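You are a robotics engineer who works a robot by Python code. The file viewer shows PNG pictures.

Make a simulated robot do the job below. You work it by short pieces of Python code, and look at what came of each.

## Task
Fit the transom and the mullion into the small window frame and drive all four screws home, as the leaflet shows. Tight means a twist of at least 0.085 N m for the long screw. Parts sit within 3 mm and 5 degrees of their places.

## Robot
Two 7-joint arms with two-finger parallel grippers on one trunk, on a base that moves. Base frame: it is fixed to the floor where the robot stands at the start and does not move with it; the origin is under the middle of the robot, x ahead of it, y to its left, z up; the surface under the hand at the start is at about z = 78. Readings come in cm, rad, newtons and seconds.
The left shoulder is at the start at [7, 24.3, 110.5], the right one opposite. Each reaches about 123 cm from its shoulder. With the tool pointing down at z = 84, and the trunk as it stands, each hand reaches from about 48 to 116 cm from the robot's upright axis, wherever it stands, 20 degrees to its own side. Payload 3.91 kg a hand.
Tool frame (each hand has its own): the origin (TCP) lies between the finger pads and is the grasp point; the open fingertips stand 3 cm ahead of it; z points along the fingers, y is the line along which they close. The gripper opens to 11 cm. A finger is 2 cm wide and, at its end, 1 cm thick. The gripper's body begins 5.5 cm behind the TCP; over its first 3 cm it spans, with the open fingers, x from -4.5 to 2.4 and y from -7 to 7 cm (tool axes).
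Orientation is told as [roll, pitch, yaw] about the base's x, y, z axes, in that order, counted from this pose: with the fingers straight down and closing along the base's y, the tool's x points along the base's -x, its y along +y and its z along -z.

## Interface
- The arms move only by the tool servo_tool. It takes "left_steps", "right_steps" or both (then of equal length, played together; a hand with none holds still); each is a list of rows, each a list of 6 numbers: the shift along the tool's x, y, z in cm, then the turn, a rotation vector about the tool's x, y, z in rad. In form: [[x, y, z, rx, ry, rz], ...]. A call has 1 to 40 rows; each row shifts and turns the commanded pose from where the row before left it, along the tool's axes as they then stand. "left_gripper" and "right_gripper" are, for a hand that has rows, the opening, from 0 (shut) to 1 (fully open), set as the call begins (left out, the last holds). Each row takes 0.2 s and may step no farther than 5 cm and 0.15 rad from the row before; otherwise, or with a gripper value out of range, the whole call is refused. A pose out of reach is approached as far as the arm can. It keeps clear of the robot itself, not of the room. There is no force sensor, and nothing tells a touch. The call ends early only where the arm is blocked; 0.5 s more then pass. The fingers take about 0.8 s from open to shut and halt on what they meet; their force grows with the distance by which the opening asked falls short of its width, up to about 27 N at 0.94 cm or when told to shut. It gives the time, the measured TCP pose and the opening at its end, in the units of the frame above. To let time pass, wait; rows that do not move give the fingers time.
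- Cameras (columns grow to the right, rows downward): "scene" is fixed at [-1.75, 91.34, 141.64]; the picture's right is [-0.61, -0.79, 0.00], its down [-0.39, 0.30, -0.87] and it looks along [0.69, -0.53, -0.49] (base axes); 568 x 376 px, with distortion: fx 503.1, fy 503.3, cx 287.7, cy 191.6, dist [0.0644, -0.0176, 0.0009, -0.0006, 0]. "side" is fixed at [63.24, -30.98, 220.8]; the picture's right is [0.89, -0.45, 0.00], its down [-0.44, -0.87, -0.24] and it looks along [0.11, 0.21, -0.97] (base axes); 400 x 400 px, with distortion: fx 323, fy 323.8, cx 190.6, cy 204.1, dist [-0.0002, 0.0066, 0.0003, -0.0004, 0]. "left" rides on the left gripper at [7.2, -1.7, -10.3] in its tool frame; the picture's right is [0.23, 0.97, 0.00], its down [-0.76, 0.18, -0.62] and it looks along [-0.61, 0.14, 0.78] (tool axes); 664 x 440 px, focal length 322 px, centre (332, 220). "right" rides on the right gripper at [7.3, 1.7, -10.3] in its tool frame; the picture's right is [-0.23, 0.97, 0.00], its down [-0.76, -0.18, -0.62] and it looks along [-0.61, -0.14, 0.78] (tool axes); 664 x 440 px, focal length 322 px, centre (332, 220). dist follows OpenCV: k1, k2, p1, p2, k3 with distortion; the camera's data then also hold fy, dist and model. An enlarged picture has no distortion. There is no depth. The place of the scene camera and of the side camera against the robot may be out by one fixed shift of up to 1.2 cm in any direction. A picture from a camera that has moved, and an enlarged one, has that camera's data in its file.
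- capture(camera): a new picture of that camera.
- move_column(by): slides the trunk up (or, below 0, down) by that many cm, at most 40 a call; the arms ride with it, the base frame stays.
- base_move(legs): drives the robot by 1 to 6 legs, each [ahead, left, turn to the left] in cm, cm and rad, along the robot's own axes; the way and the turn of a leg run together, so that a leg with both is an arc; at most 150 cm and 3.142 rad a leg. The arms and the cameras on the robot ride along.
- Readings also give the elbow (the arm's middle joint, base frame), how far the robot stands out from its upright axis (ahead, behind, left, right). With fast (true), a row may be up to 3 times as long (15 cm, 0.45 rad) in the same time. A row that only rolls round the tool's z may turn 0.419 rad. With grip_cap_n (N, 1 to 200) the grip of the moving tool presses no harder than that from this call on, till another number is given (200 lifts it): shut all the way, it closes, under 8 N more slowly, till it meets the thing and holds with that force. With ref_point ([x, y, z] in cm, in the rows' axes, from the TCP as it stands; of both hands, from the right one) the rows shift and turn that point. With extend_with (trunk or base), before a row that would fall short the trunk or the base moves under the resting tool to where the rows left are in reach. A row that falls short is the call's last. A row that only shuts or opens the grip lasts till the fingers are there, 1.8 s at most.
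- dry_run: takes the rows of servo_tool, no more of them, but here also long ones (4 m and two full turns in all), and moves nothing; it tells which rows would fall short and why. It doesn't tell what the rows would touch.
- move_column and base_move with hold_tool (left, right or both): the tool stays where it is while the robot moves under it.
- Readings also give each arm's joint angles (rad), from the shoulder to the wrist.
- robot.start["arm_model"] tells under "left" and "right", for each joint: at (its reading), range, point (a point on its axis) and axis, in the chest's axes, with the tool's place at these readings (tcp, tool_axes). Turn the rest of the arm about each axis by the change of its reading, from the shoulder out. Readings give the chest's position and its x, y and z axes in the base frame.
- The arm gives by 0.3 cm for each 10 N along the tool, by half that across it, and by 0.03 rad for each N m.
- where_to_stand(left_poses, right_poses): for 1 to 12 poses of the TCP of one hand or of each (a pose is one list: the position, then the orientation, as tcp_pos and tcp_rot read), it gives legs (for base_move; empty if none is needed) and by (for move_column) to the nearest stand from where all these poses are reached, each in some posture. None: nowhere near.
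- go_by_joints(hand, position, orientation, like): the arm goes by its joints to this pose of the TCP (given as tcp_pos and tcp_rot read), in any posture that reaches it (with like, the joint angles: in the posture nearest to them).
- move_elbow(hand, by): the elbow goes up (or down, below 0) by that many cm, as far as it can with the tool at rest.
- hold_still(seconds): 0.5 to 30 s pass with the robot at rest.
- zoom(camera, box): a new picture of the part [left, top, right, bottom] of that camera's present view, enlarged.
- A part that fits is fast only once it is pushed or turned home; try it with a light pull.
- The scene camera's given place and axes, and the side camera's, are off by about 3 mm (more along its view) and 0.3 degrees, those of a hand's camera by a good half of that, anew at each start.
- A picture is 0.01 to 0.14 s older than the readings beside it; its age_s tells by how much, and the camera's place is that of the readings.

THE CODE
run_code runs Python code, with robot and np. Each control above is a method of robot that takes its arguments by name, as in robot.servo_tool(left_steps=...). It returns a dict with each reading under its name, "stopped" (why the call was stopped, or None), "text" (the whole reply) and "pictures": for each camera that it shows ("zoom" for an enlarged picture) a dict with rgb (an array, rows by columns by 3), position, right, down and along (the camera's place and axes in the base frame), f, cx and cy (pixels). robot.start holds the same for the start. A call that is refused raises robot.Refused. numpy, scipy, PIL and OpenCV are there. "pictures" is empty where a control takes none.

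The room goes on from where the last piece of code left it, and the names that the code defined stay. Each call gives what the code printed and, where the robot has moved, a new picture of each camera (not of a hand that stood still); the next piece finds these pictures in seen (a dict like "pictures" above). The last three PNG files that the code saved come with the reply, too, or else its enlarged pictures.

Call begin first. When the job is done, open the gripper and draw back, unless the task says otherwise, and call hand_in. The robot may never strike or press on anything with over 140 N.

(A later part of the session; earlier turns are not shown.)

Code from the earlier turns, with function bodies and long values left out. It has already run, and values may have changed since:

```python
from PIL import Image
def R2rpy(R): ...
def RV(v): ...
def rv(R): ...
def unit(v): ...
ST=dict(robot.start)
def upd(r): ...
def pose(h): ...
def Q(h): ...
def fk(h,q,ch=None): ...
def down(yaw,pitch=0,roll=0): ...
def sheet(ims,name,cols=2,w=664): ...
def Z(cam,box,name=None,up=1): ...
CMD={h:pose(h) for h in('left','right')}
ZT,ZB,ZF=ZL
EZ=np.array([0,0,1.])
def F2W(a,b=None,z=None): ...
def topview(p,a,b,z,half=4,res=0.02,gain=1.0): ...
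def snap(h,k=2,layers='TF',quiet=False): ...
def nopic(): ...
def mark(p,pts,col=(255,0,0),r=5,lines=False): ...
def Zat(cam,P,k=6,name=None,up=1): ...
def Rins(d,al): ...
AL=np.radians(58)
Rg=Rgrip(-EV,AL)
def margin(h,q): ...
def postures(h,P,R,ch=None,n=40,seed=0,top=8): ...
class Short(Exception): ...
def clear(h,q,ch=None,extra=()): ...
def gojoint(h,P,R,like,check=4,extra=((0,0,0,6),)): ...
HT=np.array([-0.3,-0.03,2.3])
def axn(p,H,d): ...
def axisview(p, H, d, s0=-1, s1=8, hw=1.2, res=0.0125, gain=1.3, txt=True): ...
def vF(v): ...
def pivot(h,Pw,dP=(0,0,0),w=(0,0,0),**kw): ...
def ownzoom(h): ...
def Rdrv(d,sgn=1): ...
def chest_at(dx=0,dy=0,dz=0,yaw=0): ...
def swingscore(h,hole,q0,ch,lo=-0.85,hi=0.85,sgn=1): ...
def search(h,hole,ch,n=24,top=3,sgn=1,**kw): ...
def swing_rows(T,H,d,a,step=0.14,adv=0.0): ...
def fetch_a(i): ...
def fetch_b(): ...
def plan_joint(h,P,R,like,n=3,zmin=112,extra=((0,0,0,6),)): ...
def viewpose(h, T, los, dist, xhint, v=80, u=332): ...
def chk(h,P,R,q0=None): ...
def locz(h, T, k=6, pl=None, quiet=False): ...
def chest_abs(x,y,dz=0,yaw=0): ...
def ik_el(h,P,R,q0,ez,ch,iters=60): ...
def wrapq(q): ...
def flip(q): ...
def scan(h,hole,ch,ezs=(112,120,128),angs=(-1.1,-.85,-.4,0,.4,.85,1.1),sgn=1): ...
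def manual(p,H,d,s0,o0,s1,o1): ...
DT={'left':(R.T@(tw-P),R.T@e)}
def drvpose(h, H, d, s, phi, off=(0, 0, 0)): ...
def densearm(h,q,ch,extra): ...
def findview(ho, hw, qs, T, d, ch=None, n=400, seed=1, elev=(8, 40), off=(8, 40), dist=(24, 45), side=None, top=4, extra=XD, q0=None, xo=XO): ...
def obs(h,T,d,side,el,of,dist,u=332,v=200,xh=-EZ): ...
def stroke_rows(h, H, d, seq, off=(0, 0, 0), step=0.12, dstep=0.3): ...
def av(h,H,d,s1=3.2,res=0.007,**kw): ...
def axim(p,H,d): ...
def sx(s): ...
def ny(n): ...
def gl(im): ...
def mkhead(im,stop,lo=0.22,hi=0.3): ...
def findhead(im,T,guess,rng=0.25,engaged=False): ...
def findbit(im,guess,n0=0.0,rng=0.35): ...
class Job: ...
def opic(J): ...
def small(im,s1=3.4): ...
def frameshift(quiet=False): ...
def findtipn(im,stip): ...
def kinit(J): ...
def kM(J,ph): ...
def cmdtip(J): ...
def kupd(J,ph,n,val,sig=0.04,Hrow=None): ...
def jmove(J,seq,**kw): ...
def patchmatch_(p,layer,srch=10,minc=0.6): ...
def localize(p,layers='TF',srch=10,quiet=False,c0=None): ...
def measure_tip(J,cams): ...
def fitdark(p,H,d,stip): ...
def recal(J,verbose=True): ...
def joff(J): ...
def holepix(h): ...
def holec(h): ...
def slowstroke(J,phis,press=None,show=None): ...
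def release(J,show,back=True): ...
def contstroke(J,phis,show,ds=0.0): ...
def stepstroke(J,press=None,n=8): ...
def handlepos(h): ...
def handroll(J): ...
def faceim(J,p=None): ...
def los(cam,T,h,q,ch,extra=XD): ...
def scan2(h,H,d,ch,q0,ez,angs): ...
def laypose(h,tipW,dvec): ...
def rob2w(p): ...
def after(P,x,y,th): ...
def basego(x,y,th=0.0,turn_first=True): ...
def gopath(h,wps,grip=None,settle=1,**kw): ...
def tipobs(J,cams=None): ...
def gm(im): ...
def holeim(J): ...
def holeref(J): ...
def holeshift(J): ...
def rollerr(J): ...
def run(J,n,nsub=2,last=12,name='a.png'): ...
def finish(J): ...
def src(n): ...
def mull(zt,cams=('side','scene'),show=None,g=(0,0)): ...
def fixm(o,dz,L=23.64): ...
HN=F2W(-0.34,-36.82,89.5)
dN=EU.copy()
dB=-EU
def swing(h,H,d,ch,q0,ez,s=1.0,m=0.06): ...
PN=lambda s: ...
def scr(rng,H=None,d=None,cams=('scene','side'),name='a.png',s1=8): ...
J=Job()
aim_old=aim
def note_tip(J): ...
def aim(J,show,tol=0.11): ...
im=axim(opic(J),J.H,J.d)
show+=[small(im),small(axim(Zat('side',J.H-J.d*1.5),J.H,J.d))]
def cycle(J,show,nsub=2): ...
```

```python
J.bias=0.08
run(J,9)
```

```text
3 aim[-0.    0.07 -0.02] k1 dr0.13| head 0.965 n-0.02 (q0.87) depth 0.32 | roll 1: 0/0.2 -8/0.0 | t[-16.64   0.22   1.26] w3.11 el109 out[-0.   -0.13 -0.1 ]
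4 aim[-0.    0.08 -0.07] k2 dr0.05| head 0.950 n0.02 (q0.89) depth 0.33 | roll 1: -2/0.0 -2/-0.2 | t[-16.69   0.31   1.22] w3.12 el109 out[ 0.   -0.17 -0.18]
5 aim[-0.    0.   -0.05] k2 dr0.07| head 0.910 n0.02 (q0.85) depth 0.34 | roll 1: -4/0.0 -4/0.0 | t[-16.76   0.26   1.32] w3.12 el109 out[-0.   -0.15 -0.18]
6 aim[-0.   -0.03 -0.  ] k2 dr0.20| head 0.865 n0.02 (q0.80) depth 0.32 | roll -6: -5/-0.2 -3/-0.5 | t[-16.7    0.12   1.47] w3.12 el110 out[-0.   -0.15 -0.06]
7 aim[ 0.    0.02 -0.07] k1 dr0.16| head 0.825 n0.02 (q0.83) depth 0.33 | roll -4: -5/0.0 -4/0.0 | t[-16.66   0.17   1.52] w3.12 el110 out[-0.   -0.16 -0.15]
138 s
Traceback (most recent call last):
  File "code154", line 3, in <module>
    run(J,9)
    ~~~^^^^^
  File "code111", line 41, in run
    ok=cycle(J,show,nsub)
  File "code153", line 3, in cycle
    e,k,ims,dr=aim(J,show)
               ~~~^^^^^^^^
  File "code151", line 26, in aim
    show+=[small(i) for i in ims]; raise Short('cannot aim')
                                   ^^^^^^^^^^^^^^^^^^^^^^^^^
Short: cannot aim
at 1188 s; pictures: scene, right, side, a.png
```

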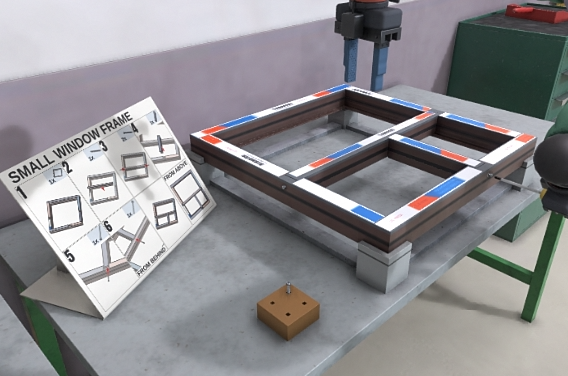

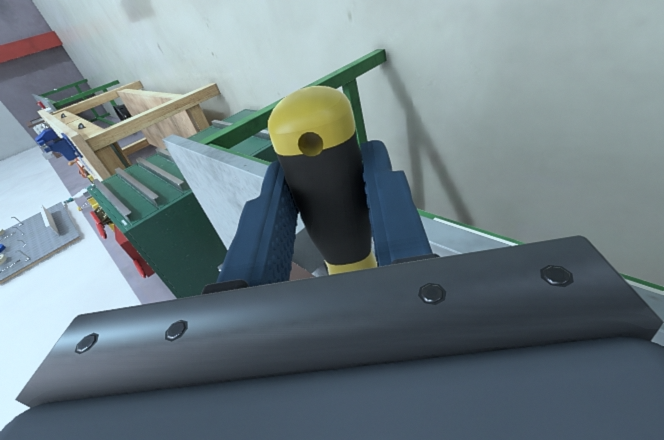

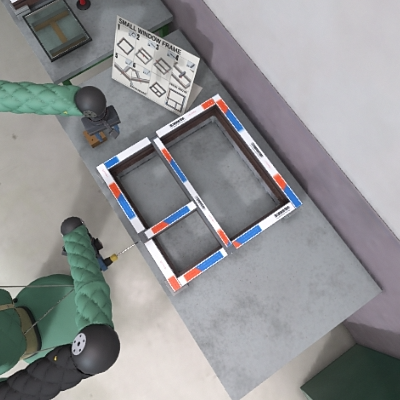

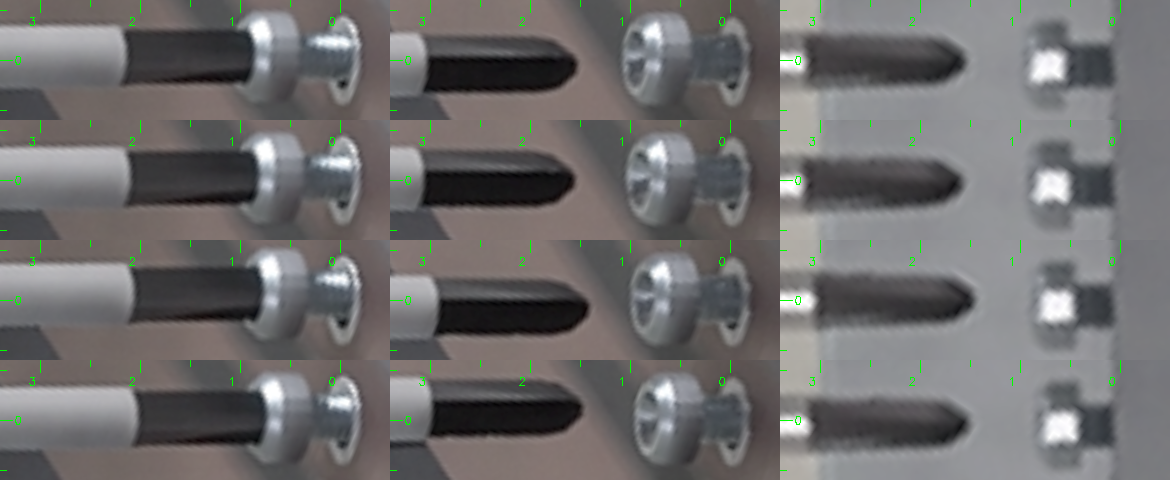

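```python
def aim(J,show,tol=0.11):
    if not getattr(J,'two',False): return aim_old(J,show,tol)
    for k in range(5):
        tw,st,ims,qs=tipobs(J)
        if min(qs)<0.35: show+=[small(i) for i in ims]; raise Short('tip not seen %s'%qs)
        if k==0:
            P,R=CMD[J.h]; Pm,Rm=pose(J.h); Qc=RV(0.4*rv(Rm@R.T)); R=Qc@R; I=np.eye(3); O=np.zeros((3,3))
            A=[np.c_[I,R]/0.05,np.c_[I,O]/0.08,np.c_[I,O]/0.10]; B=[(tw-P)/0.05,np.zeros(3),(Pm-P)/0.10]
            if J.last is not None:
                t1,P1,R1=J.last; Pp=I-np.outer(J.d,J.d); A.append(Pp@np.c_[I,Qc@R1]/0.10); B.append(Pp@(t1-P1)/0.10); J.last=None
            x=np.linalg.lstsq(np.vstack(A),np.concatenate(B),rcond=None)[0]; dr=np.linalg.norm(x[:3]); CMD[J.h]=(P+x[:3],R)
        P,R=CMD[J.h]; t_old,e_old=DT[J.h]; t=R.T@(tw-P)
        if np.linalg.norm(t-t_old)>0.7: show+=[small(i) for i in ims]; raise Short('tip jumped %s'%(t-t_old))
        if k>0: t=t_old+(t-t_old)*max(0.4,1/(k+1))
        DT[J.h]=(t,unit(t-J.g))
        e=tw-J.H-J.axis; e=e-J.d*(e@J.d)
        if np.linalg.norm(e)<tol+0.025*k: return e,k,ims,dr
        jmove(J,[J.cur])
    show+=[small(i) for i in ims]; raise Short('cannot aim')
J.bias=0.0
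run(J,9)
```

```text
8 aim[0.   0.09 0.06] k1 dr0.07| head 0.785 n0.02 (q0.79) depth 0.37 | roll -1: 0/0.0 0/0.0 | t[-16.62   0.13   1.53] w3.11 el110 out[-0.   -0.02 -0.07]
9 aim[ 0.   -0.07 -0.09] k2 dr0.03| head 0.650 n0.03 (q0.77) depth 0.34 | roll 1: 1/0.0 -3/0.0 | t[-16.65  -0.     1.58] w3.11 el110 out[-0.   -0.08 -0.1 ]
10 aim[ 0.    0.01 -0.04] k1 dr0.10| head 0.620 n0.02 (q0.75) depth 0.34 | roll -1: 1/-0.2 3/-0.5 | t[-16.55  -0.01   1.65] w3.11 el109 out[-0.   -0.15 -0.  ]
11 aim[0.   0.14 0.01] k2 dr0.12| head 0.580 n0.02 (q0.73) depth 0.35 | roll -4: 1/-0.2 0/-0.5 | t[-16.58   0.06   1.63] w3.11 el109 out[-0.   -0.19 -0.05]
12 aim[-0.    0.03 -0.12] k1 dr0.04| head 0.545 n0.02 (q0.71) depth 0.36 | roll -1: -0/0.0 1/-0.2 | t[-16.56  -0.03   1.64] w3.11 el110 out[-0.   -0.11  0.  ]
13 aim[ 0.   -0.04 -0.05] k0 dr0.09| head 0.495 n0.02 (q0.68) depth 0.32 | roll -1: 2/0.2 1/0.0 | t[-16.55  -0.02   1.61] w3.12 el111 out[-0.   -0.19 -0.05]
14 aim[-0.   -0.06 -0.03] k0 dr0.09| head 0.455 n0.02 (q0.65) depth 0.33 | roll -2: -3/0.2 -0/0.0 | t[-16.52  -0.06   1.58] w3.12 el110 out[ 0.   -0.2   0.02]
15 aim[-0.   -0.08 -0.  ] k0 dr0.08| head 0.415 n0.02 (q0.64) depth 0.33 | roll -3: -0/0.5 -2/0.0 | t[-16.49  -0.09   1.56] w3.12 el110 out[-0.   -0.25  0.07]
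16 aim[0.   0.11 0.07] k1 dr0.18| head 0.370 n0.02 (q0.63) depth 0.34 | roll 1: -4/0.0 2/-0.2 | t[-16.43   0.05   1.51] w3.12 el109 out[ 0.   -0.06  0.11]
253 s
at 1293 s; pictures: scene, right, side, a.png
```

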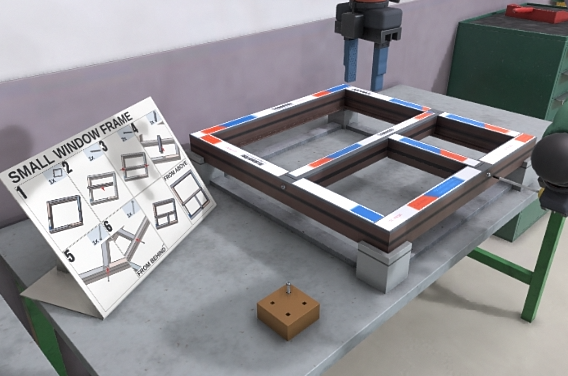

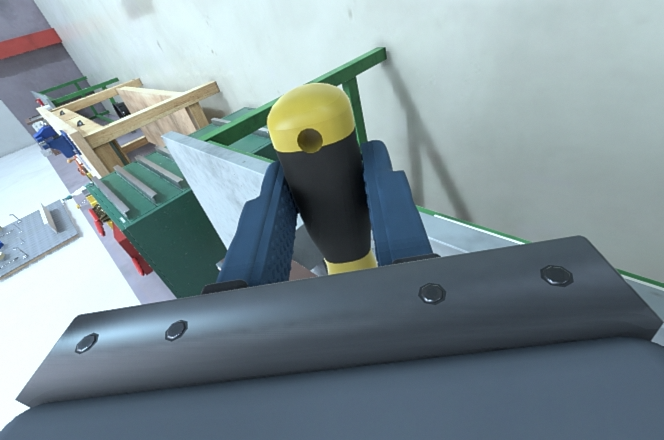

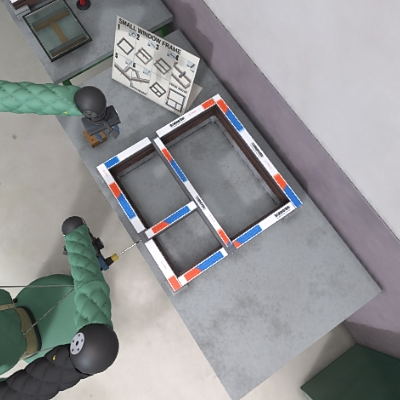

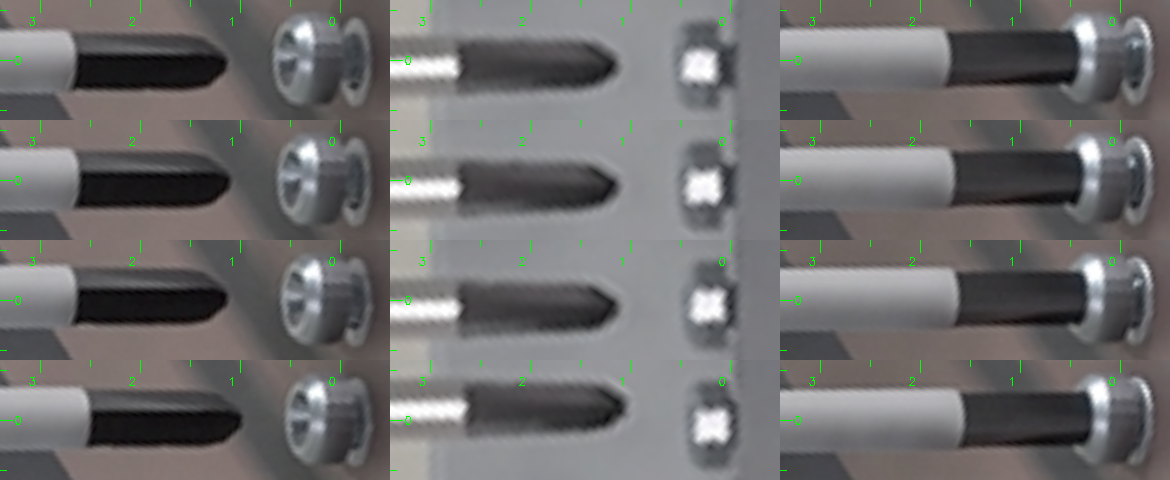

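```python
FS=frameshift()
J.press=0.10; J.adv=0.03; J.hole=(310,141)
run(J,3,nsub=6)
```

```text
frame shift a,b,turn [ 0.085 -0.095  0.   ] 69
17 aim[ 0.   -0.09 -0.02] k0 dr0.07| head 0.330 n0.02 (q0.60) depth 0.34 | roll 3: -1/0.2 -2/0.2 3/0.2 1/0.2 -0/0.0 -0/-0.2 | t[-16.41   0.02   1.53] w3.12 el109 out[-0.   -0.23  0.01]
18 aim[-0.   -0.02 -0.08] k0 dr0.13| head 0.290 n0.02 (q0.60) depth 0.36 | roll 2: 0/0.2 -2/0.2 2/0.2 -1/0.2 1/0.0 -2/-0.2 | t[-16.37   0.06   1.46] w3.12 el110 out[ 0.   -0.17  0.01]
19 aim[-0.    0.02  0.03] k0 dr0.11| head 0.245 n0.02 (q0.61) depth 0.32 | roll 1: -2/0.2 -8/0.2 0/0.2 1/0.0 2/0.0 -4/-0.2 | t[-16.35   0.04   1.32] w3.11 el110 out[-0.   -0.14 -0.04]
123 s
at 1334 s; pictures: scene, side, a.png
```

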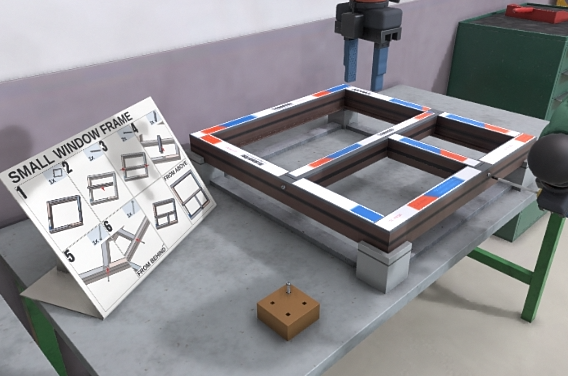

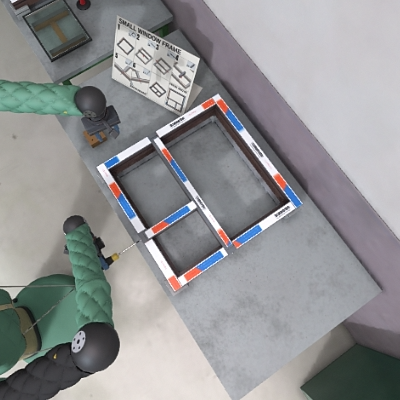

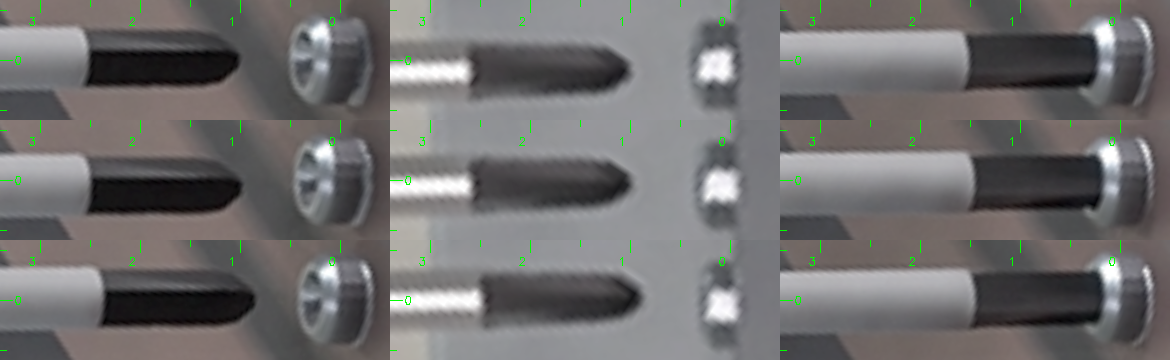

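```python
J.adv=0.01; J.bias=0.05
ok=run(J,4,nsub=10); print(ok)
```

```text
20 aim[-0.   -0.04  0.12] k2 dr0.18| head 0.225 n0.02 (q0.60) depth 0.31 | roll 1: 0/0.0 -2/0.2 -4/0.5 4/0.5 -4/0.5 1/0.5 -2/0.2 -3/0.2 -3/0.2 3/0.0 | t[-16.34   0.05   1.17] w3.11 el110 out[ 0.    0.04 -0.09]
21 aim[-0.   -0.02 -0.09] k1 dr0.07| head 0.220 n0.02 (q0.61) depth 0.33 | roll -2: -4/0.2 3/0.2 3/0.5 -0/0.5 -0/0.5 -1/0.2 -3/0.5 -3/0.2 -3/0.2 -5/0.0 | t[-16.33  -0.03   1.34] w3.11 el110 out[ 0.   -0.04 -0.13]
22 aim[-0.   -0.03  0.08] k3 dr0.08| head 0.195 n-0.03 (q0.62) depth 0.31 | roll -1: -4/0.2 -1/0.5 -5/0.2 -5/0.2 -6/0.0 -7/0.0 -4/0.0 -7/-0.2 -6/-0.2 -2/0.0 | t[-16.28   0.01   1.55] w3.11 el111 out[ 0.   -0.03 -0.18]
23 aim[-0.    0.05 -0.08] k1 dr0.16| head 0.185 n-0.02 (q0.61) depth 0.29 | roll -4: -10/0.2 -10/0.5 -9/0.5 -7/0.5 -29/1.0 | t[-16.19   0.04   1.8 ] w3.14 el129
STALL at (np.float64(-0.2700000000000007), np.float64(0.06000000000000005))
200 s
False
at 1397 s; pictures: scene, right, side, a.png
```

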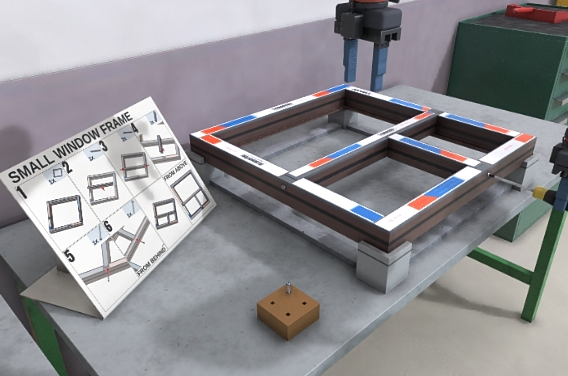

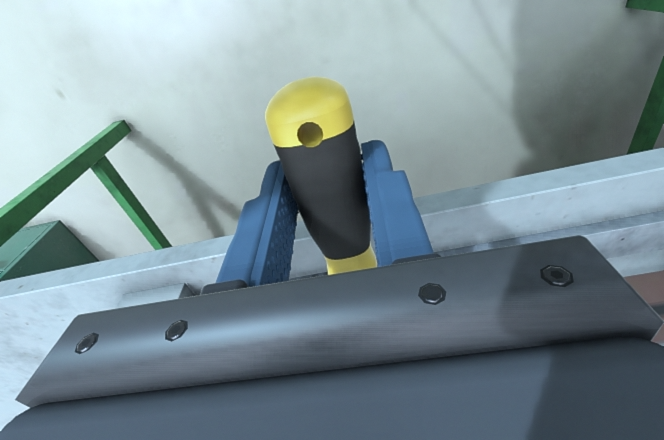

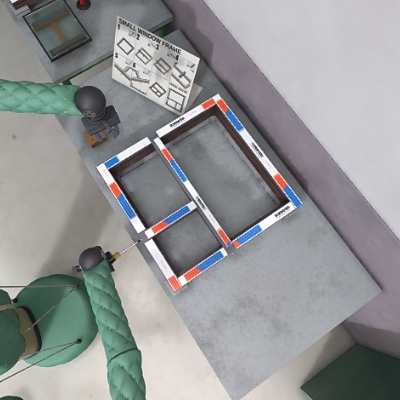

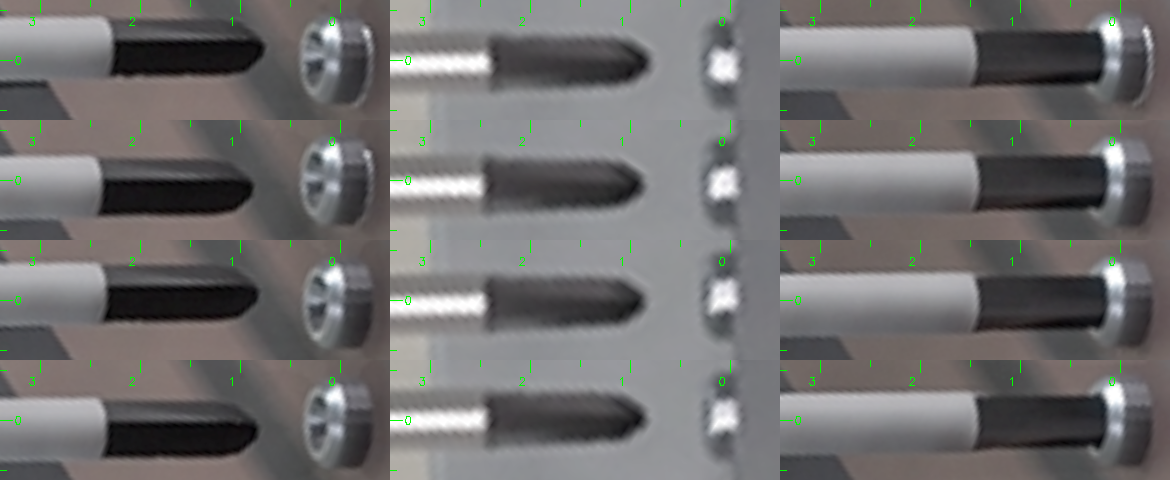

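```python
finish(J)
jmove(J,[(4.0,0)],dstep=0.5)
FS=frameshift(); o=mull(ZF)
ps=Zat('side',F2W(2,-36.8,ZF)); pf=Zat('side',F2W(26,-36.8,ZF))
L2=[Zat(c,HN-dN*1.5) for c in('scene','side')]
sheet([topview(ps,2,-36.8,ZF,gain=1.4),topview(pf,26,-36.8,ZF,gain=1.4)]+[axisview(q,HN,dN,s0=-1,s1=6) for q in L2],'a.png',cols=2,w=560)
Image.fromarray(Z('right',[230,50,430,290])['rgb']).save('b.png')
```

```text
localize: too few 1
loaded (-0.026406284017778475, array([-0.17, -0.03, -0.19]), 0)
localize: too few 4
eased (0.00039243062150596587, array([-0.07, -0.04, -0.18]), 0)
localize: too few 3
drawn (0.0016721795434608761, array([-0.04, -0.02, -0.23]), 0)
frame shift a,b,turn [ 0.086 -0.095  0.   ] 68
near end [0.137 0.004 0.02 ] far end [0.094 0.099 0.093]
at 1403 s; pictures: scene, right, side, a.png, b.png
```

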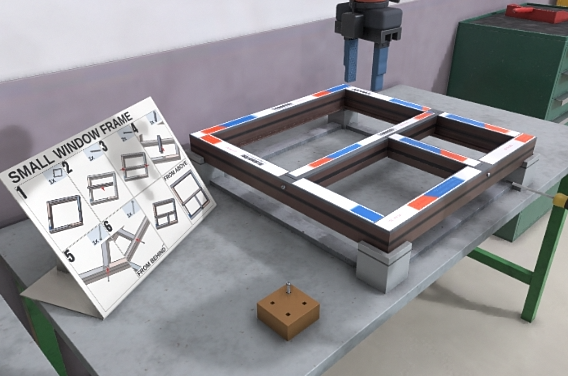

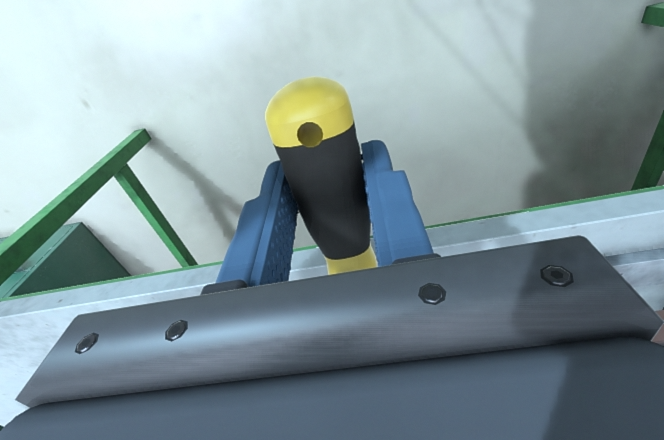

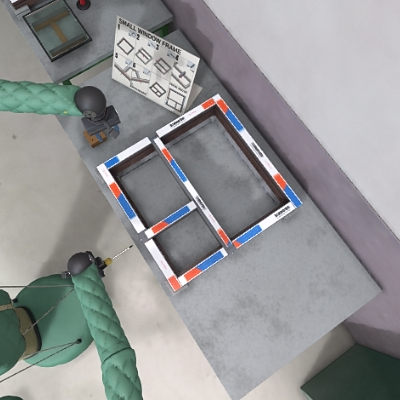

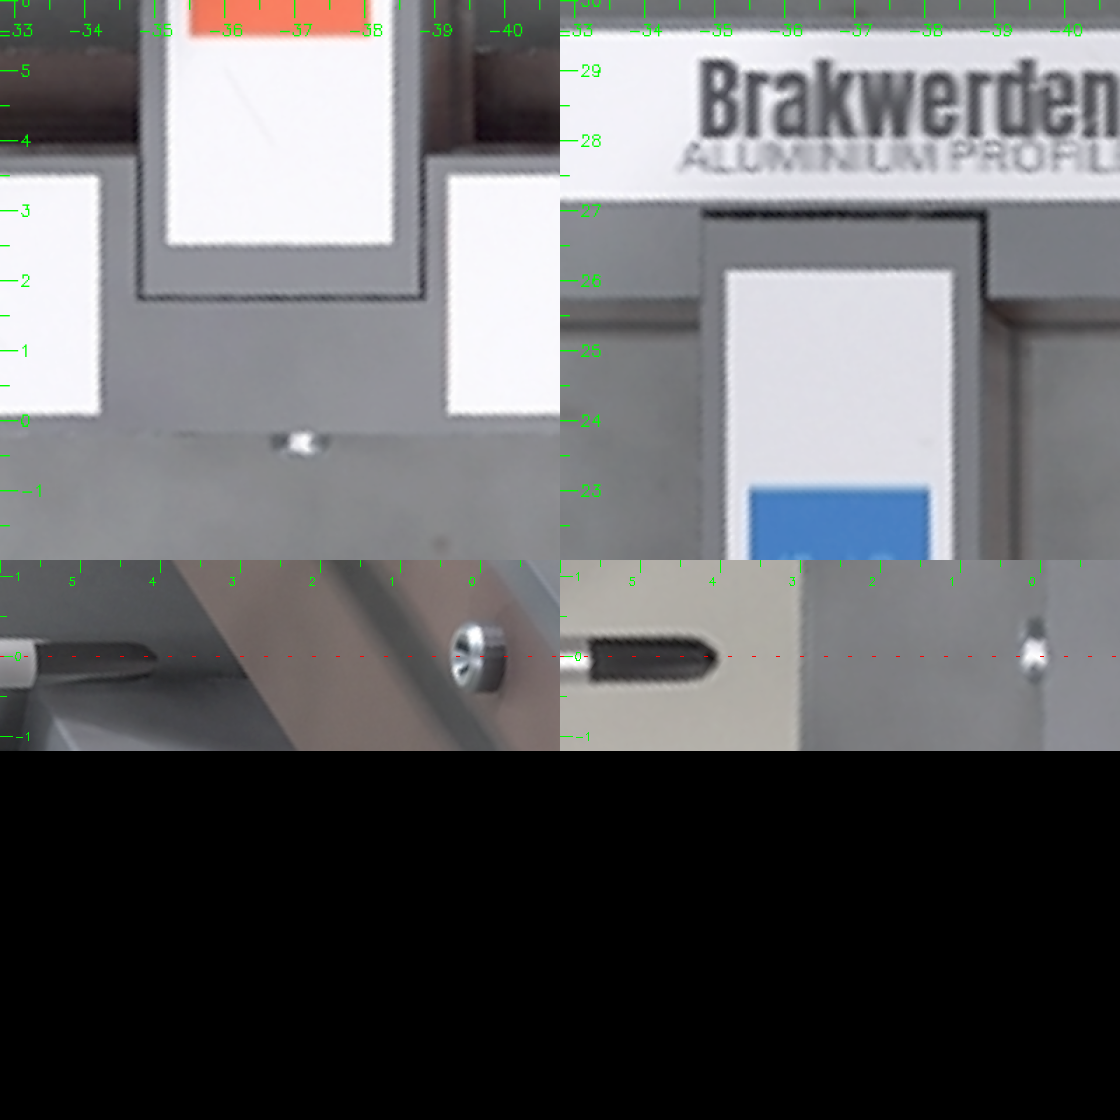

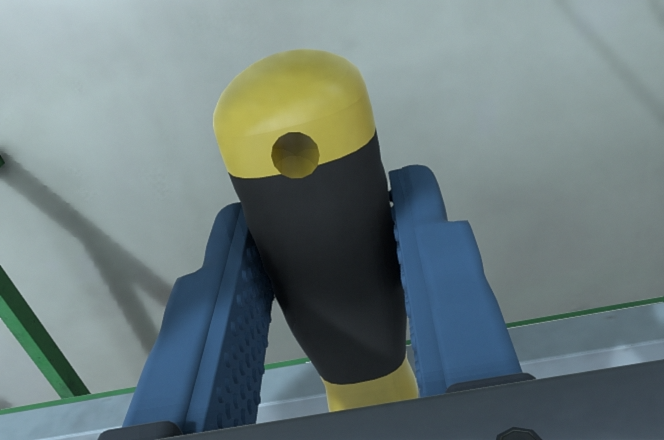

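```python
JN=J
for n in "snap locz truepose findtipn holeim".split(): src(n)
P,R=CMD['right']
gopath('right',[(P+EZ*16-dN*1,R),(np.array([52,-22,110.]),down(0.47))],dmax=3,settle=3)
P,R=pose('right'); p=Zat('scene',P+R@np.array([-3,0,0.]),5)
t,e=DT['right']
pts=[P+R@np.array(v,float) for v in[(0,2,0),(0,2,3),(0,0,1.7),t]]
pts=[P+R@np.array(v,float) for v in[(0,0,1.7),t,(4.5,0,1.7),(-5,0,1.7)]]
Image.fromarray(mark(p,pts)['rgb']).save('a.png')
```

```text
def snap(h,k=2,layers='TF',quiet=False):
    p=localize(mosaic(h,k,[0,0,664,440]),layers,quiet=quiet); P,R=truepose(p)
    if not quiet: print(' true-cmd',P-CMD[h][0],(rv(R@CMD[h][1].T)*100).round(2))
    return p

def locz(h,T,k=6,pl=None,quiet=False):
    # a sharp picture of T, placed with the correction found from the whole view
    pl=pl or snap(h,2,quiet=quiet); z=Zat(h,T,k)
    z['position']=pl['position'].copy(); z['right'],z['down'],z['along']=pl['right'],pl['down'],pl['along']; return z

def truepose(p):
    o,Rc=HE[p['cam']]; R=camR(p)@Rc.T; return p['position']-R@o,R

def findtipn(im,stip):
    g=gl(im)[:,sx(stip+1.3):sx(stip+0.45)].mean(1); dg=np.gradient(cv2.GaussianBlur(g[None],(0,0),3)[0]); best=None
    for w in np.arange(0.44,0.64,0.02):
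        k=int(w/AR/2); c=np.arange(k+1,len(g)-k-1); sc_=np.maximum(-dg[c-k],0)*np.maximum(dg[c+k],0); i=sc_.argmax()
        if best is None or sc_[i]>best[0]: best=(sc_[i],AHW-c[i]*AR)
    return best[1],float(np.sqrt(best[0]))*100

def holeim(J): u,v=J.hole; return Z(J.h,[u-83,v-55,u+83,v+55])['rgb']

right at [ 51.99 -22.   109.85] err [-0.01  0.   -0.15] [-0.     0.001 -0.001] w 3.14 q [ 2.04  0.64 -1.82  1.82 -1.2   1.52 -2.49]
at 1407 s; pictures: scene, right, side, a.png
```

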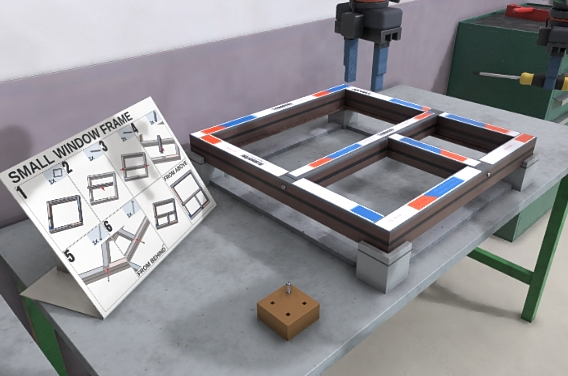

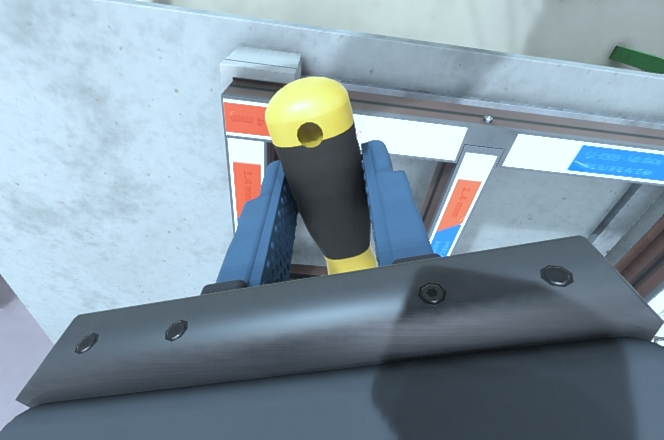

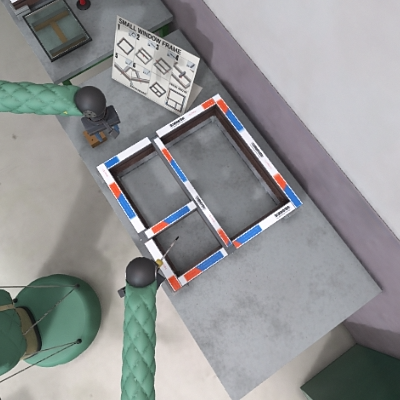

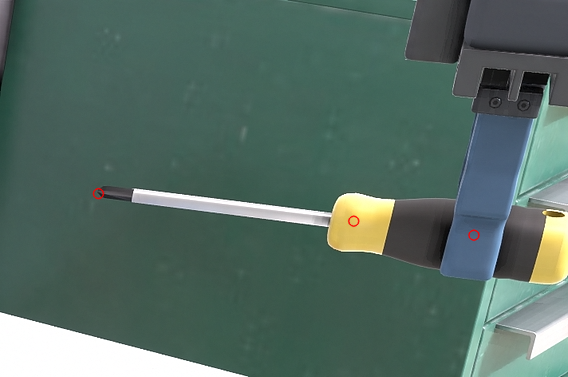

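```python
gopath('right',[(np.array([50,-40,112.]),down(-0.5)),(np.array([48,-55,112.]),down(-1.2))],dmax=4)
gopath('left',[(np.array([45,38,115.]),down(np.pi/2)),(np.array([28,45,112.]),down(np.pi/2))],grip=0.22); print(ST['left_elbow'])
basego(2,-4.6,0)
legs=plan_joint('left',[53,57,108],Rg,[0.15,2.25,-0.61,1.96,0.11,1.23,-2.03],n=3,zmin=110)
nopic()
```

```text
right at [ 47.94 -55.01 111.77] err [-0.06 -0.01 -0.23] [ 0.005  0.004 -0.002] w 3.14 q [ 2.28  1.12 -2.05  1.86 -1.25  1.64 -1.26]
left at [ 28.07  45.08 111.96] err [ 0.07  0.08 -0.04] [-0.003 -0.001  0.   ] w 2.39 q [ 2.56  1.62 -2.09  2.13 -1.34  1.98 -1.  ]
[-13.04, 66.58, 110.41]
base [1.59, -4.34, 0.002] [2.4, -4.34, 110.62] [ 51.44  52.46 112.06] [ 71.73 -47.37 111.82]
[ 52.  54. 111.] [ 1.8   1.63 -1.5   1.88 -0.79  1.84 -1.22] elbow [  9.  74. 111.] {'table': 26.4, 'frame': 23.3, 'jig': 25.1, 'leaf': 34.4, 'wall': 60.6, 'arm': 65.3}
[ 52.  55. 110.] [ 0.89  1.78 -0.83  1.84 -0.44  1.55 -1.41] elbow [  3.  73. 118.] {'table': 25.2, 'frame': 23.8, 'jig': 25.3, 'leaf': 32.0, 'wall': 60.6, 'arm': 65.1}
[ 53.  57. 108.] [ 0.12  2.22 -0.61  1.85  0.09  1.31 -2.04] elbow [  8.  64. 142.] {'table': 23.9, 'frame': 24.7, 'jig': 25.9, 'leaf': 30.8, 'wall': 61.8, 'arm': 62.4}
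at 1418 s; pictures: scene, right, left, side, n.png
```

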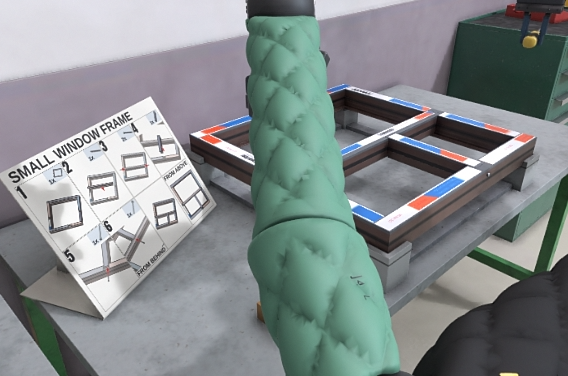

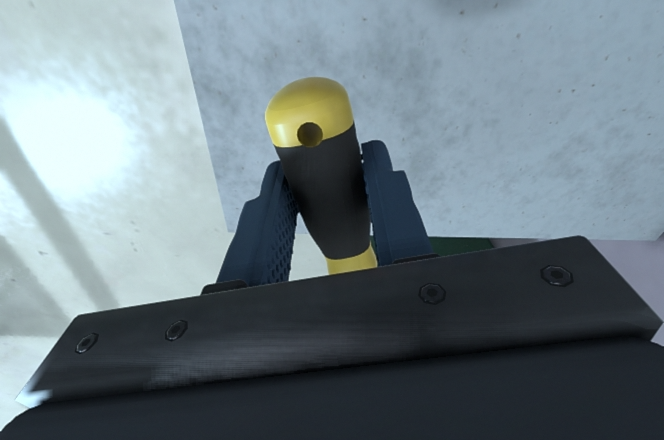

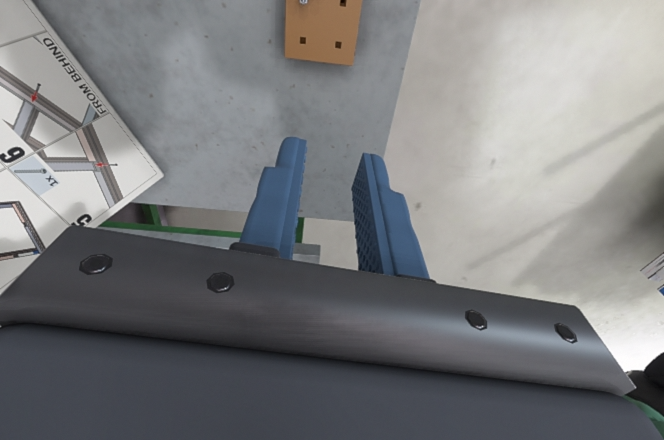

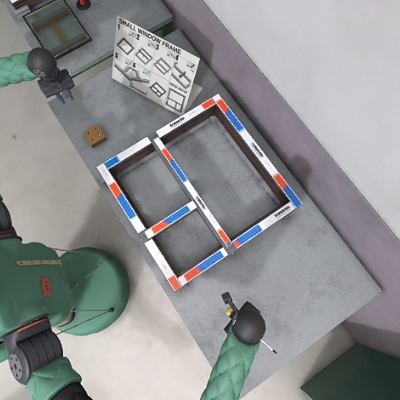

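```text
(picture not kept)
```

```python
for P_,R_,q_ in legs: gojoint('left',P_,R_,q_)
im=fetch_a(1); Image.fromarray(im).save('a.png')
```

```text
to [ 1.8   1.63 -1.5   1.88 -0.79  1.84 -1.22] {'table': 26.4, 'frame': 23.3, 'jig': 25.1, 'leaf': 34.4, 'wall': 60.6, 'arm': 65.3}
left at [ 51.73  54.04 110.8 ] err [-0.23   0.067  0.093] [ 0.001 -0.001 -0.001] q [ 2.    1.65 -1.68  1.9  -0.8   1.86 -1.21] elbow [8.36, 73.79, 110.69]
to [ 0.89  1.78 -0.83  1.84 -0.44  1.54 -1.42] {'table': 25.4, 'frame': 24.1, 'jig': 25.6, 'leaf': 32.0, 'wall': 61.6, 'arm': 65.2}
left at [ 52.53  55.42 109.98] err [ 0.05  -0.067 -0.02 ] [ 0.005  0.002 -0.004] q [ 0.88  1.8  -0.82  1.85 -0.43  1.55 -1.42] elbow [2.77, 72.87, 118.63]
to [ 0.11  2.21 -0.61  1.85  0.09  1.3  -2.04] {'table': 23.9, 'frame': 24.7, 'jig': 25.9, 'leaf': 30.8, 'wall': 62.4, 'arm': 62.4}
left at [ 52.96  57.   108.03] err [-0.04  0.    0.03] [-0.001  0.     0.003] q [ 0.21  2.17 -0.63  1.86  0.02  1.3  -1.97] elbow [5.65, 65.42, 139.6]
left at [54.44 52.89 90.91] err [-0.094  0.03   0.124] [-0.002 -0.001  0.005] w 2.39 q [ 0.04  1.97 -0.61  1.92 -0.1   1.07 -2.05]
left at [54.84 51.64 86.88] err [ 0.164 -0.041  0.036] [-0.002 -0.     0.004] w 2.39 q [-0.01  1.91 -0.57  1.91 -0.14  1.01 -2.05]
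loc left [43, 0] inl 33 med px 0.63 d [ 0.1  -0.05 -0.08  0.17  0.17  0.15] sd [0.031 0.031 0.017]
 true-cmd [-0.048 -0.159  0.122] [-0.3   0.06  0.3 ]
head in tool [-1.175 -0.091  4.257]
left at [54.82 50.44 85.  ] err [-0.062 -0.057 -0.069] [-0.002 -0.     0.003] w 2.39 q [-0.05  1.88 -0.55  1.92 -0.16  0.98 -2.04]
loc left [44, 0] inl 32 med px 0.64 d [ 0.08 -0.11  0.12  0.05  0.15  0.1 ] sd [0.029 0.028 0.017]
 true-cmd [-0.139 -0.142  0.067] [-0.33  0.02  0.24]
head in tool [-0.239 -0.119  2.294]
left at [54.9  50.53 85.04] err [-0.073  0.049 -0.084] [-0.002 -0.     0.004] w 2.39 q [-0.05  1.88 -0.54  1.92 -0.16  0.98 -2.04]
loc left [42, 0] inl 35 med px 0.50 d [ 0.12 -0.17  0.    0.19  0.17  0.13] sd [0.028 0.027 0.016]
 true-cmd [-0.147 -0.131  0.021] [-0.49  0.03  0.28]
head in tool [-0.259 -0.036  2.286]
at 1437 s; pictures: scene, left, side, a.png
```

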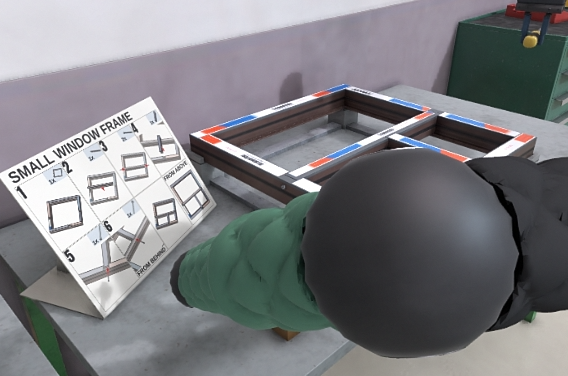

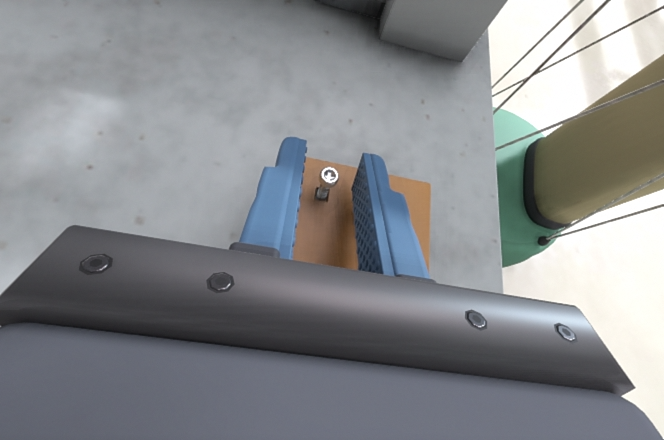

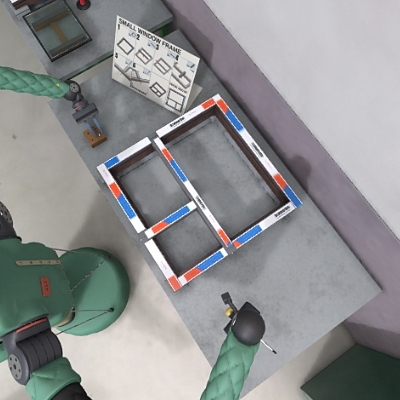

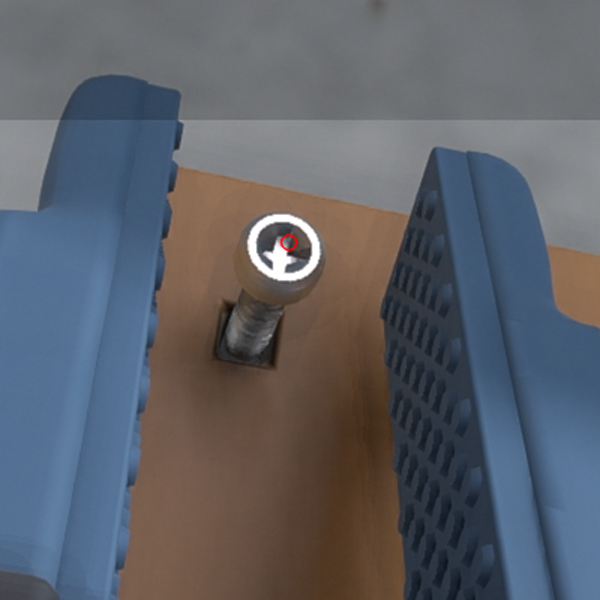

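```python
fetch_b()
HB=F2W(29.61+0.133,-36.865,89.5)
RB=Rins(dB,AL); PB=lambda s: HB-dB*s-RB@HT
print(PB(8.5),R2rpy(RB))
for bx,by,yaw in[(12,0,0),(15,-10,0.2)]:
    ch=chest_abs(bx,by,0,yaw); print('base',bx,by,yaw)
    ps=postures('left',PB(8.5),RB,ch=ch,n=50,top=0)
    for q_ in ps[:7]: print(q_.round(2),'m %.2f'%margin('left',q_),fk('left',q_,ch)[2][3].round(0),'scene %.1f side %.1f'%(los('scene',HB-dB*4,'left',q_,ch,extra=[(0,0,-3,1)]),los('side',HB-dB*3,'left',q_,ch,extra=[(0,0,-3,1)])),{k:round(float(v),1) for k,v in clear('left',q_,ch).items()})
```

```text
left grip 1.09
left grip 0.82
left grip 0.82
loc left [44, 0] inl 36 med px 0.51 d [ 0.14 -0.06 -0.    0.16  0.1   0.18] sd [0.027 0.027 0.015]
 true-cmd [-0.134 -0.157  0.061] [-0.5   0.27 -0.5 ]
left at [54.9  50.4  89.62] err [-0.073 -0.081 -0.004] [-0.004  0.004 -0.008] w 0.82 q [ 0.    1.95 -0.56  1.94 -0.12  1.02 -2.02]
left at [55.1  50.42 97.57] err [ 0.127 -0.061 -0.054] [-0.005  0.003 -0.004] w 0.82 q [ 0.1   2.04 -0.56  1.96 -0.06  1.09 -1.97]
left at [ 54.89  50.59 108.67] err [-0.083  0.109  0.046] [-0.002  0.001 -0.002] w 0.82 q [ 0.19  2.16 -0.52  1.95  0.02  1.2  -1.88]
[92.352 -1.531 91.292] [ 0.    -0.559 -3.022]
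base 12 0 0
[ 1.83  0.28 -2.08  1.32 -0.72  1.54  0.95] m 0.47 [ 71.  35. 123.] scene 2.0 side 8.1 {'table': 15.9, 'frame': 6.5, 'jig': 19.3, 'leaf': 32.3, 'wall': 21.9, 'arm': 43.3}
[ 1.96  0.19 -2.31  1.32  2.62 -1.45 -2.33] m 0.24 [ 70.  31. 129.] scene 6.6 side 8.1 {'table': 15.9, 'frame': 6.5, 'jig': 19.3, 'leaf': 35.9, 'wall': 21.9, 'arm': 43.3}
[ 2.07  0.06 -2.57  1.32 -0.26  1.38  0.64] m 0.00 [ 68.  25. 134.] scene 8.5 side 8.1 {'table': 15.9, 'frame': 6.5, 'jig': 19.3, 'leaf': 38.4, 'wall': 21.9, 'arm': 43.3}
[ 1.31  0.32 -1.21  1.32  1.8  -2.01 -1.92] m 0.00 [70. 37. 99.] scene -0.8 side 8.1 {'table': 13.7, 'frame': 1.6, 'jig': 8.7, 'leaf': 23.6, 'wall': 21.9, 'arm': 43.3}
[ 1.31  0.32 -1.21  1.32 -1.35  2.01  1.22] m 0.00 [70. 37. 99.] scene -0.8 side 8.1 {'table': 13.7, 'frame': 1.5, 'jig': 8.6, 'leaf': 23.6, 'wall': 21.9, 'arm': 43.3}
base 15 -10 0.2
[ 1.81  0.2  -2.02  1.33 -0.79  1.6   0.87] m 0.41 [ 67.  32. 122.] scene 4.6 side 8.1 {'table': 15.9, 'frame': 6.5, 'jig': 19.3, 'leaf': 34.4, 'wall': 21.9, 'arm': 43.3}
[ 2.09 -0.05 -2.57  1.33 -0.26  1.4   0.52] m 0.00 [ 65.  19. 135.] scene 8.5 side 8.1 {'table': 15.9, 'frame': 6.5, 'jig': 19.3, 'leaf': 38.4, 'wall': 21.9, 'arm': 42.6}
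[ 1.37  0.25 -1.32  1.33  1.83 -2.01 -2.03] m 0.00 [ 67.  34. 101.] scene -2.3 side 8.1 {'table': 15.9, 'frame': 3.0, 'jig': 9.1, 'leaf': 27.4, 'wall': 21.9, 'arm': 43.3}
[ 1.37  0.25 -1.32  1.33 -1.31  2.01  1.11] m 0.00 [ 67.  34. 101.] scene -2.3 side 8.1 {'table': 15.9, 'frame': 3.0, 'jig': 9.1, 'leaf': 27.4, 'wall': 21.9, 'arm': 43.3}
at 1444 s; pictures: scene, left, side, a.png
```

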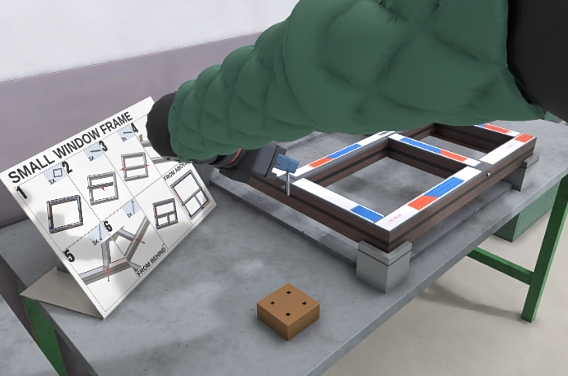

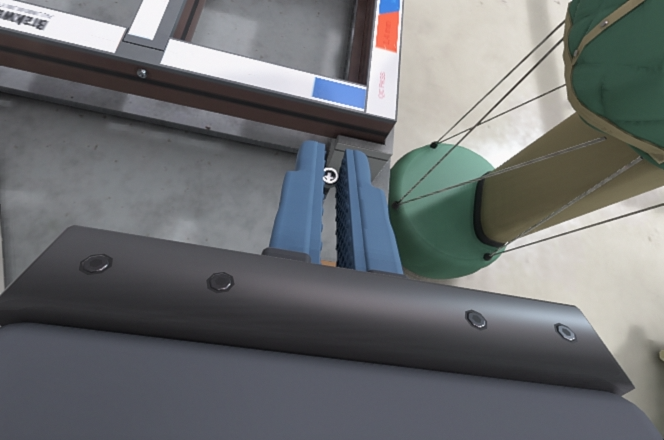

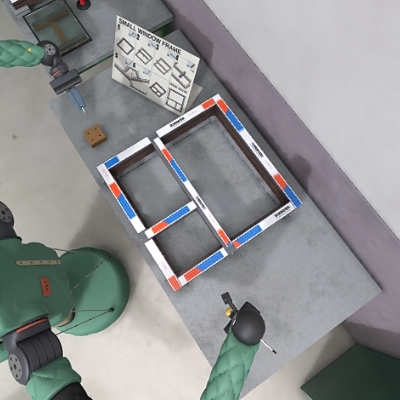

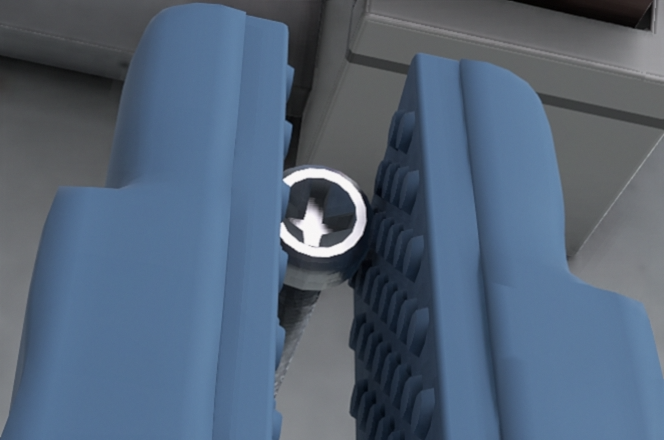

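```python
legs=plan_joint('left',[82.4,-1.5,108],RB,[1.96,0.25,-2.25,1.4,-0.6,1.45,0.8],n=5,zmin=112)
nopic()
```

```text
[ 60.  40. 112.] [ 0.6   1.62 -0.51  1.98 -0.26  1.11 -0.86] elbow [ 11.  74. 113.] {'table': 24.9, 'frame': 16.3, 'jig': 19.9, 'leaf': 32.7, 'wall': 55.9, 'arm': 62.9}
[ 66.  30. 112.] [ 1.19  1.33 -1.07  1.9  -0.22  1.16 -0.36] elbow [ 24.  71. 106.] {'table': 24.0, 'frame': 14.2, 'jig': 19.9, 'leaf': 29.4, 'wall': 47.1, 'arm': 61.8}
[ 71.  19. 112.] [ 1.55  1.04 -1.45  1.72 -0.2   1.39  0.05] elbow [ 39.  64. 111.] {'table': 22.9, 'frame': 13.4, 'jig': 21.4, 'leaf': 26.7, 'wall': 39.9, 'arm': 51.5}
[ 77.   9. 112.] [ 1.87  0.69 -1.83  1.48 -0.31  1.64  0.44] elbow [ 51.  51. 123.] {'table': 25.5, 'frame': 14.4, 'jig': 24.4, 'leaf': 26.7, 'wall': 32.7, 'arm': 41.8}
[ 82.  -2. 108.] [ 2.09  0.27 -2.22  1.3  -0.5   1.67  0.85] elbow [ 55.  31. 135.] {'table': 23.9, 'frame': 10.9, 'jig': 27.3, 'leaf': 33.5, 'wall': 31.8, 'arm': 32.4}
at 1444 s; pictures: n.png
```

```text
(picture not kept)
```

```python
for P_,R_,q_ in legs: gojoint('left',P_,R_,q_)
basego(12,-4.3,0)
gopath('left',[(PB(9.5)+EZ*12,RB),(PB(9.5)+EZ*5,RB)],dmax=2.5,settle=3)
print(ST['left_grip_width'],ST['left_elbow'])
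pl=snap('left',3)
pz=locz('left',HB,6,pl)
Image.fromarray(mark(pz,[HB])['rgb']).save('a.png')
```

```text
to [ 0.6   1.62 -0.51  1.98 -0.26  1.11 -0.86] {'table': 24.9, 'frame': 16.3, 'jig': 19.9, 'leaf': 32.7, 'wall': 55.9, 'arm': 62.9}
left at [ 60.55  40.14 112.11] err [ 0.158 -0.032  0.11 ] [0.    0.002 0.003] q [ 0.56  1.66 -0.48  2.   -0.22  1.09 -0.89] elbow [10.07, 73.58, 115.08]
to [ 1.19  1.33 -1.07  1.9  -0.22  1.16 -0.36] {'table': 24.0, 'frame': 14.2, 'jig': 20.0, 'leaf': 29.4, 'wall': 47.1, 'arm': 61.9}
left at [ 65.88  29.73 112.  ] err [-0.014 -0.024  0.   ] [-0.001  0.001  0.001] q [ 1.83  1.36 -1.8   1.93 -0.06  1.13 -0.53] elbow [22.99, 71.88, 114.23]
to [ 1.55  1.04 -1.45  1.72 -0.21  1.39  0.05] {'table': 25.7, 'frame': 14.8, 'jig': 21.6, 'leaf': 26.8, 'wall': 39.9, 'arm': 51.4}
left at [ 71.33  19.46 112.06] err [-0.066  0.124  0.06 ] [0.003 0.001 0.001] q [ 1.66  1.06 -1.59  1.75 -0.16  1.37  0.  ] elbow [38.46, 64.97, 113.73]
to [ 1.87  0.7  -1.83  1.49 -0.31  1.64  0.44] {'table': 27.7, 'frame': 14.7, 'jig': 24.4, 'leaf': 27.8, 'wall': 32.7, 'arm': 41.9}
left at [ 77.01   8.98 112.06] err [0.112 0.062 0.06 ] [ 0.001 -0.    -0.   ] q [ 1.83  0.72 -1.74  1.52 -0.35  1.64  0.5 ] elbow [50.49, 52.56, 121.56]
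to [ 2.1   0.28 -2.22  1.32 -0.51  1.65  0.85] {'table': 23.9, 'frame': 10.9, 'jig': 26.7, 'leaf': 34.4, 'wall': 31.8, 'arm': 32.6}
left at [ 82.44  -1.57 107.87] err [ 0.04 -0.07 -0.13] [0.002 0.004 0.   ] q [ 2.09  0.31 -2.16  1.34 -0.54  1.67  0.89] elbow [55.06, 33.22, 134.89]
base [11.76, -4.43, -0.005] [13.03, -4.75, 110.65] [ 93.03  -1.55 108.03] [ 82.14 -47.73 111.71]
left at [93.23 -1.47 96.27] err [-0.115 -0.059 -0.022] [ 0.002  0.001 -0.003] w 0.82 q [ 1.98  0.3  -2.2   1.37 -0.61  1.54  0.87]
0.82 [68.12, 33.0, 129.76]
Traceback (most recent call last):
  File "code25", line 17, in snap
    p=localize(mosaic(h,k,[0,0,664,440]),layers,quiet=quiet); P,R=truepose(p)
  File "code89", line 10, in localize
    p=fixcam(p,c0); o=[patchmatch_(p,l,srch) for l in layers]; W=np.vstack([a[0] for a in o]);uv=np.vstack([a[1] for a in o])
                       ~~~~~~~~~~~^^^^^^^^^^
  File "code89", line 5, in patchmatch_
    W,uv=_pm(p,layer,srch,minc)
         ~~~^^^^^^^^^^^^^^^^^^^
  File "code22", line 21, in patchmatch
    im,m=ortho(p,z,*BOX,res=RES,mask=True); b=bandpass(im); R_=RB[layer]; W=[];uv=[];s=hw+srch
                                                               ~~^^^^^^^
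IndexError: only integers, slices (`:`), ellipsis (`...`), numpy.newaxis (`None`) and integer or boolean arrays are valid indices
at 1463 s; pictures: scene, right, left, side, 3411_zoom.png, 3412_zoom.png, 3413_zoom.png
```

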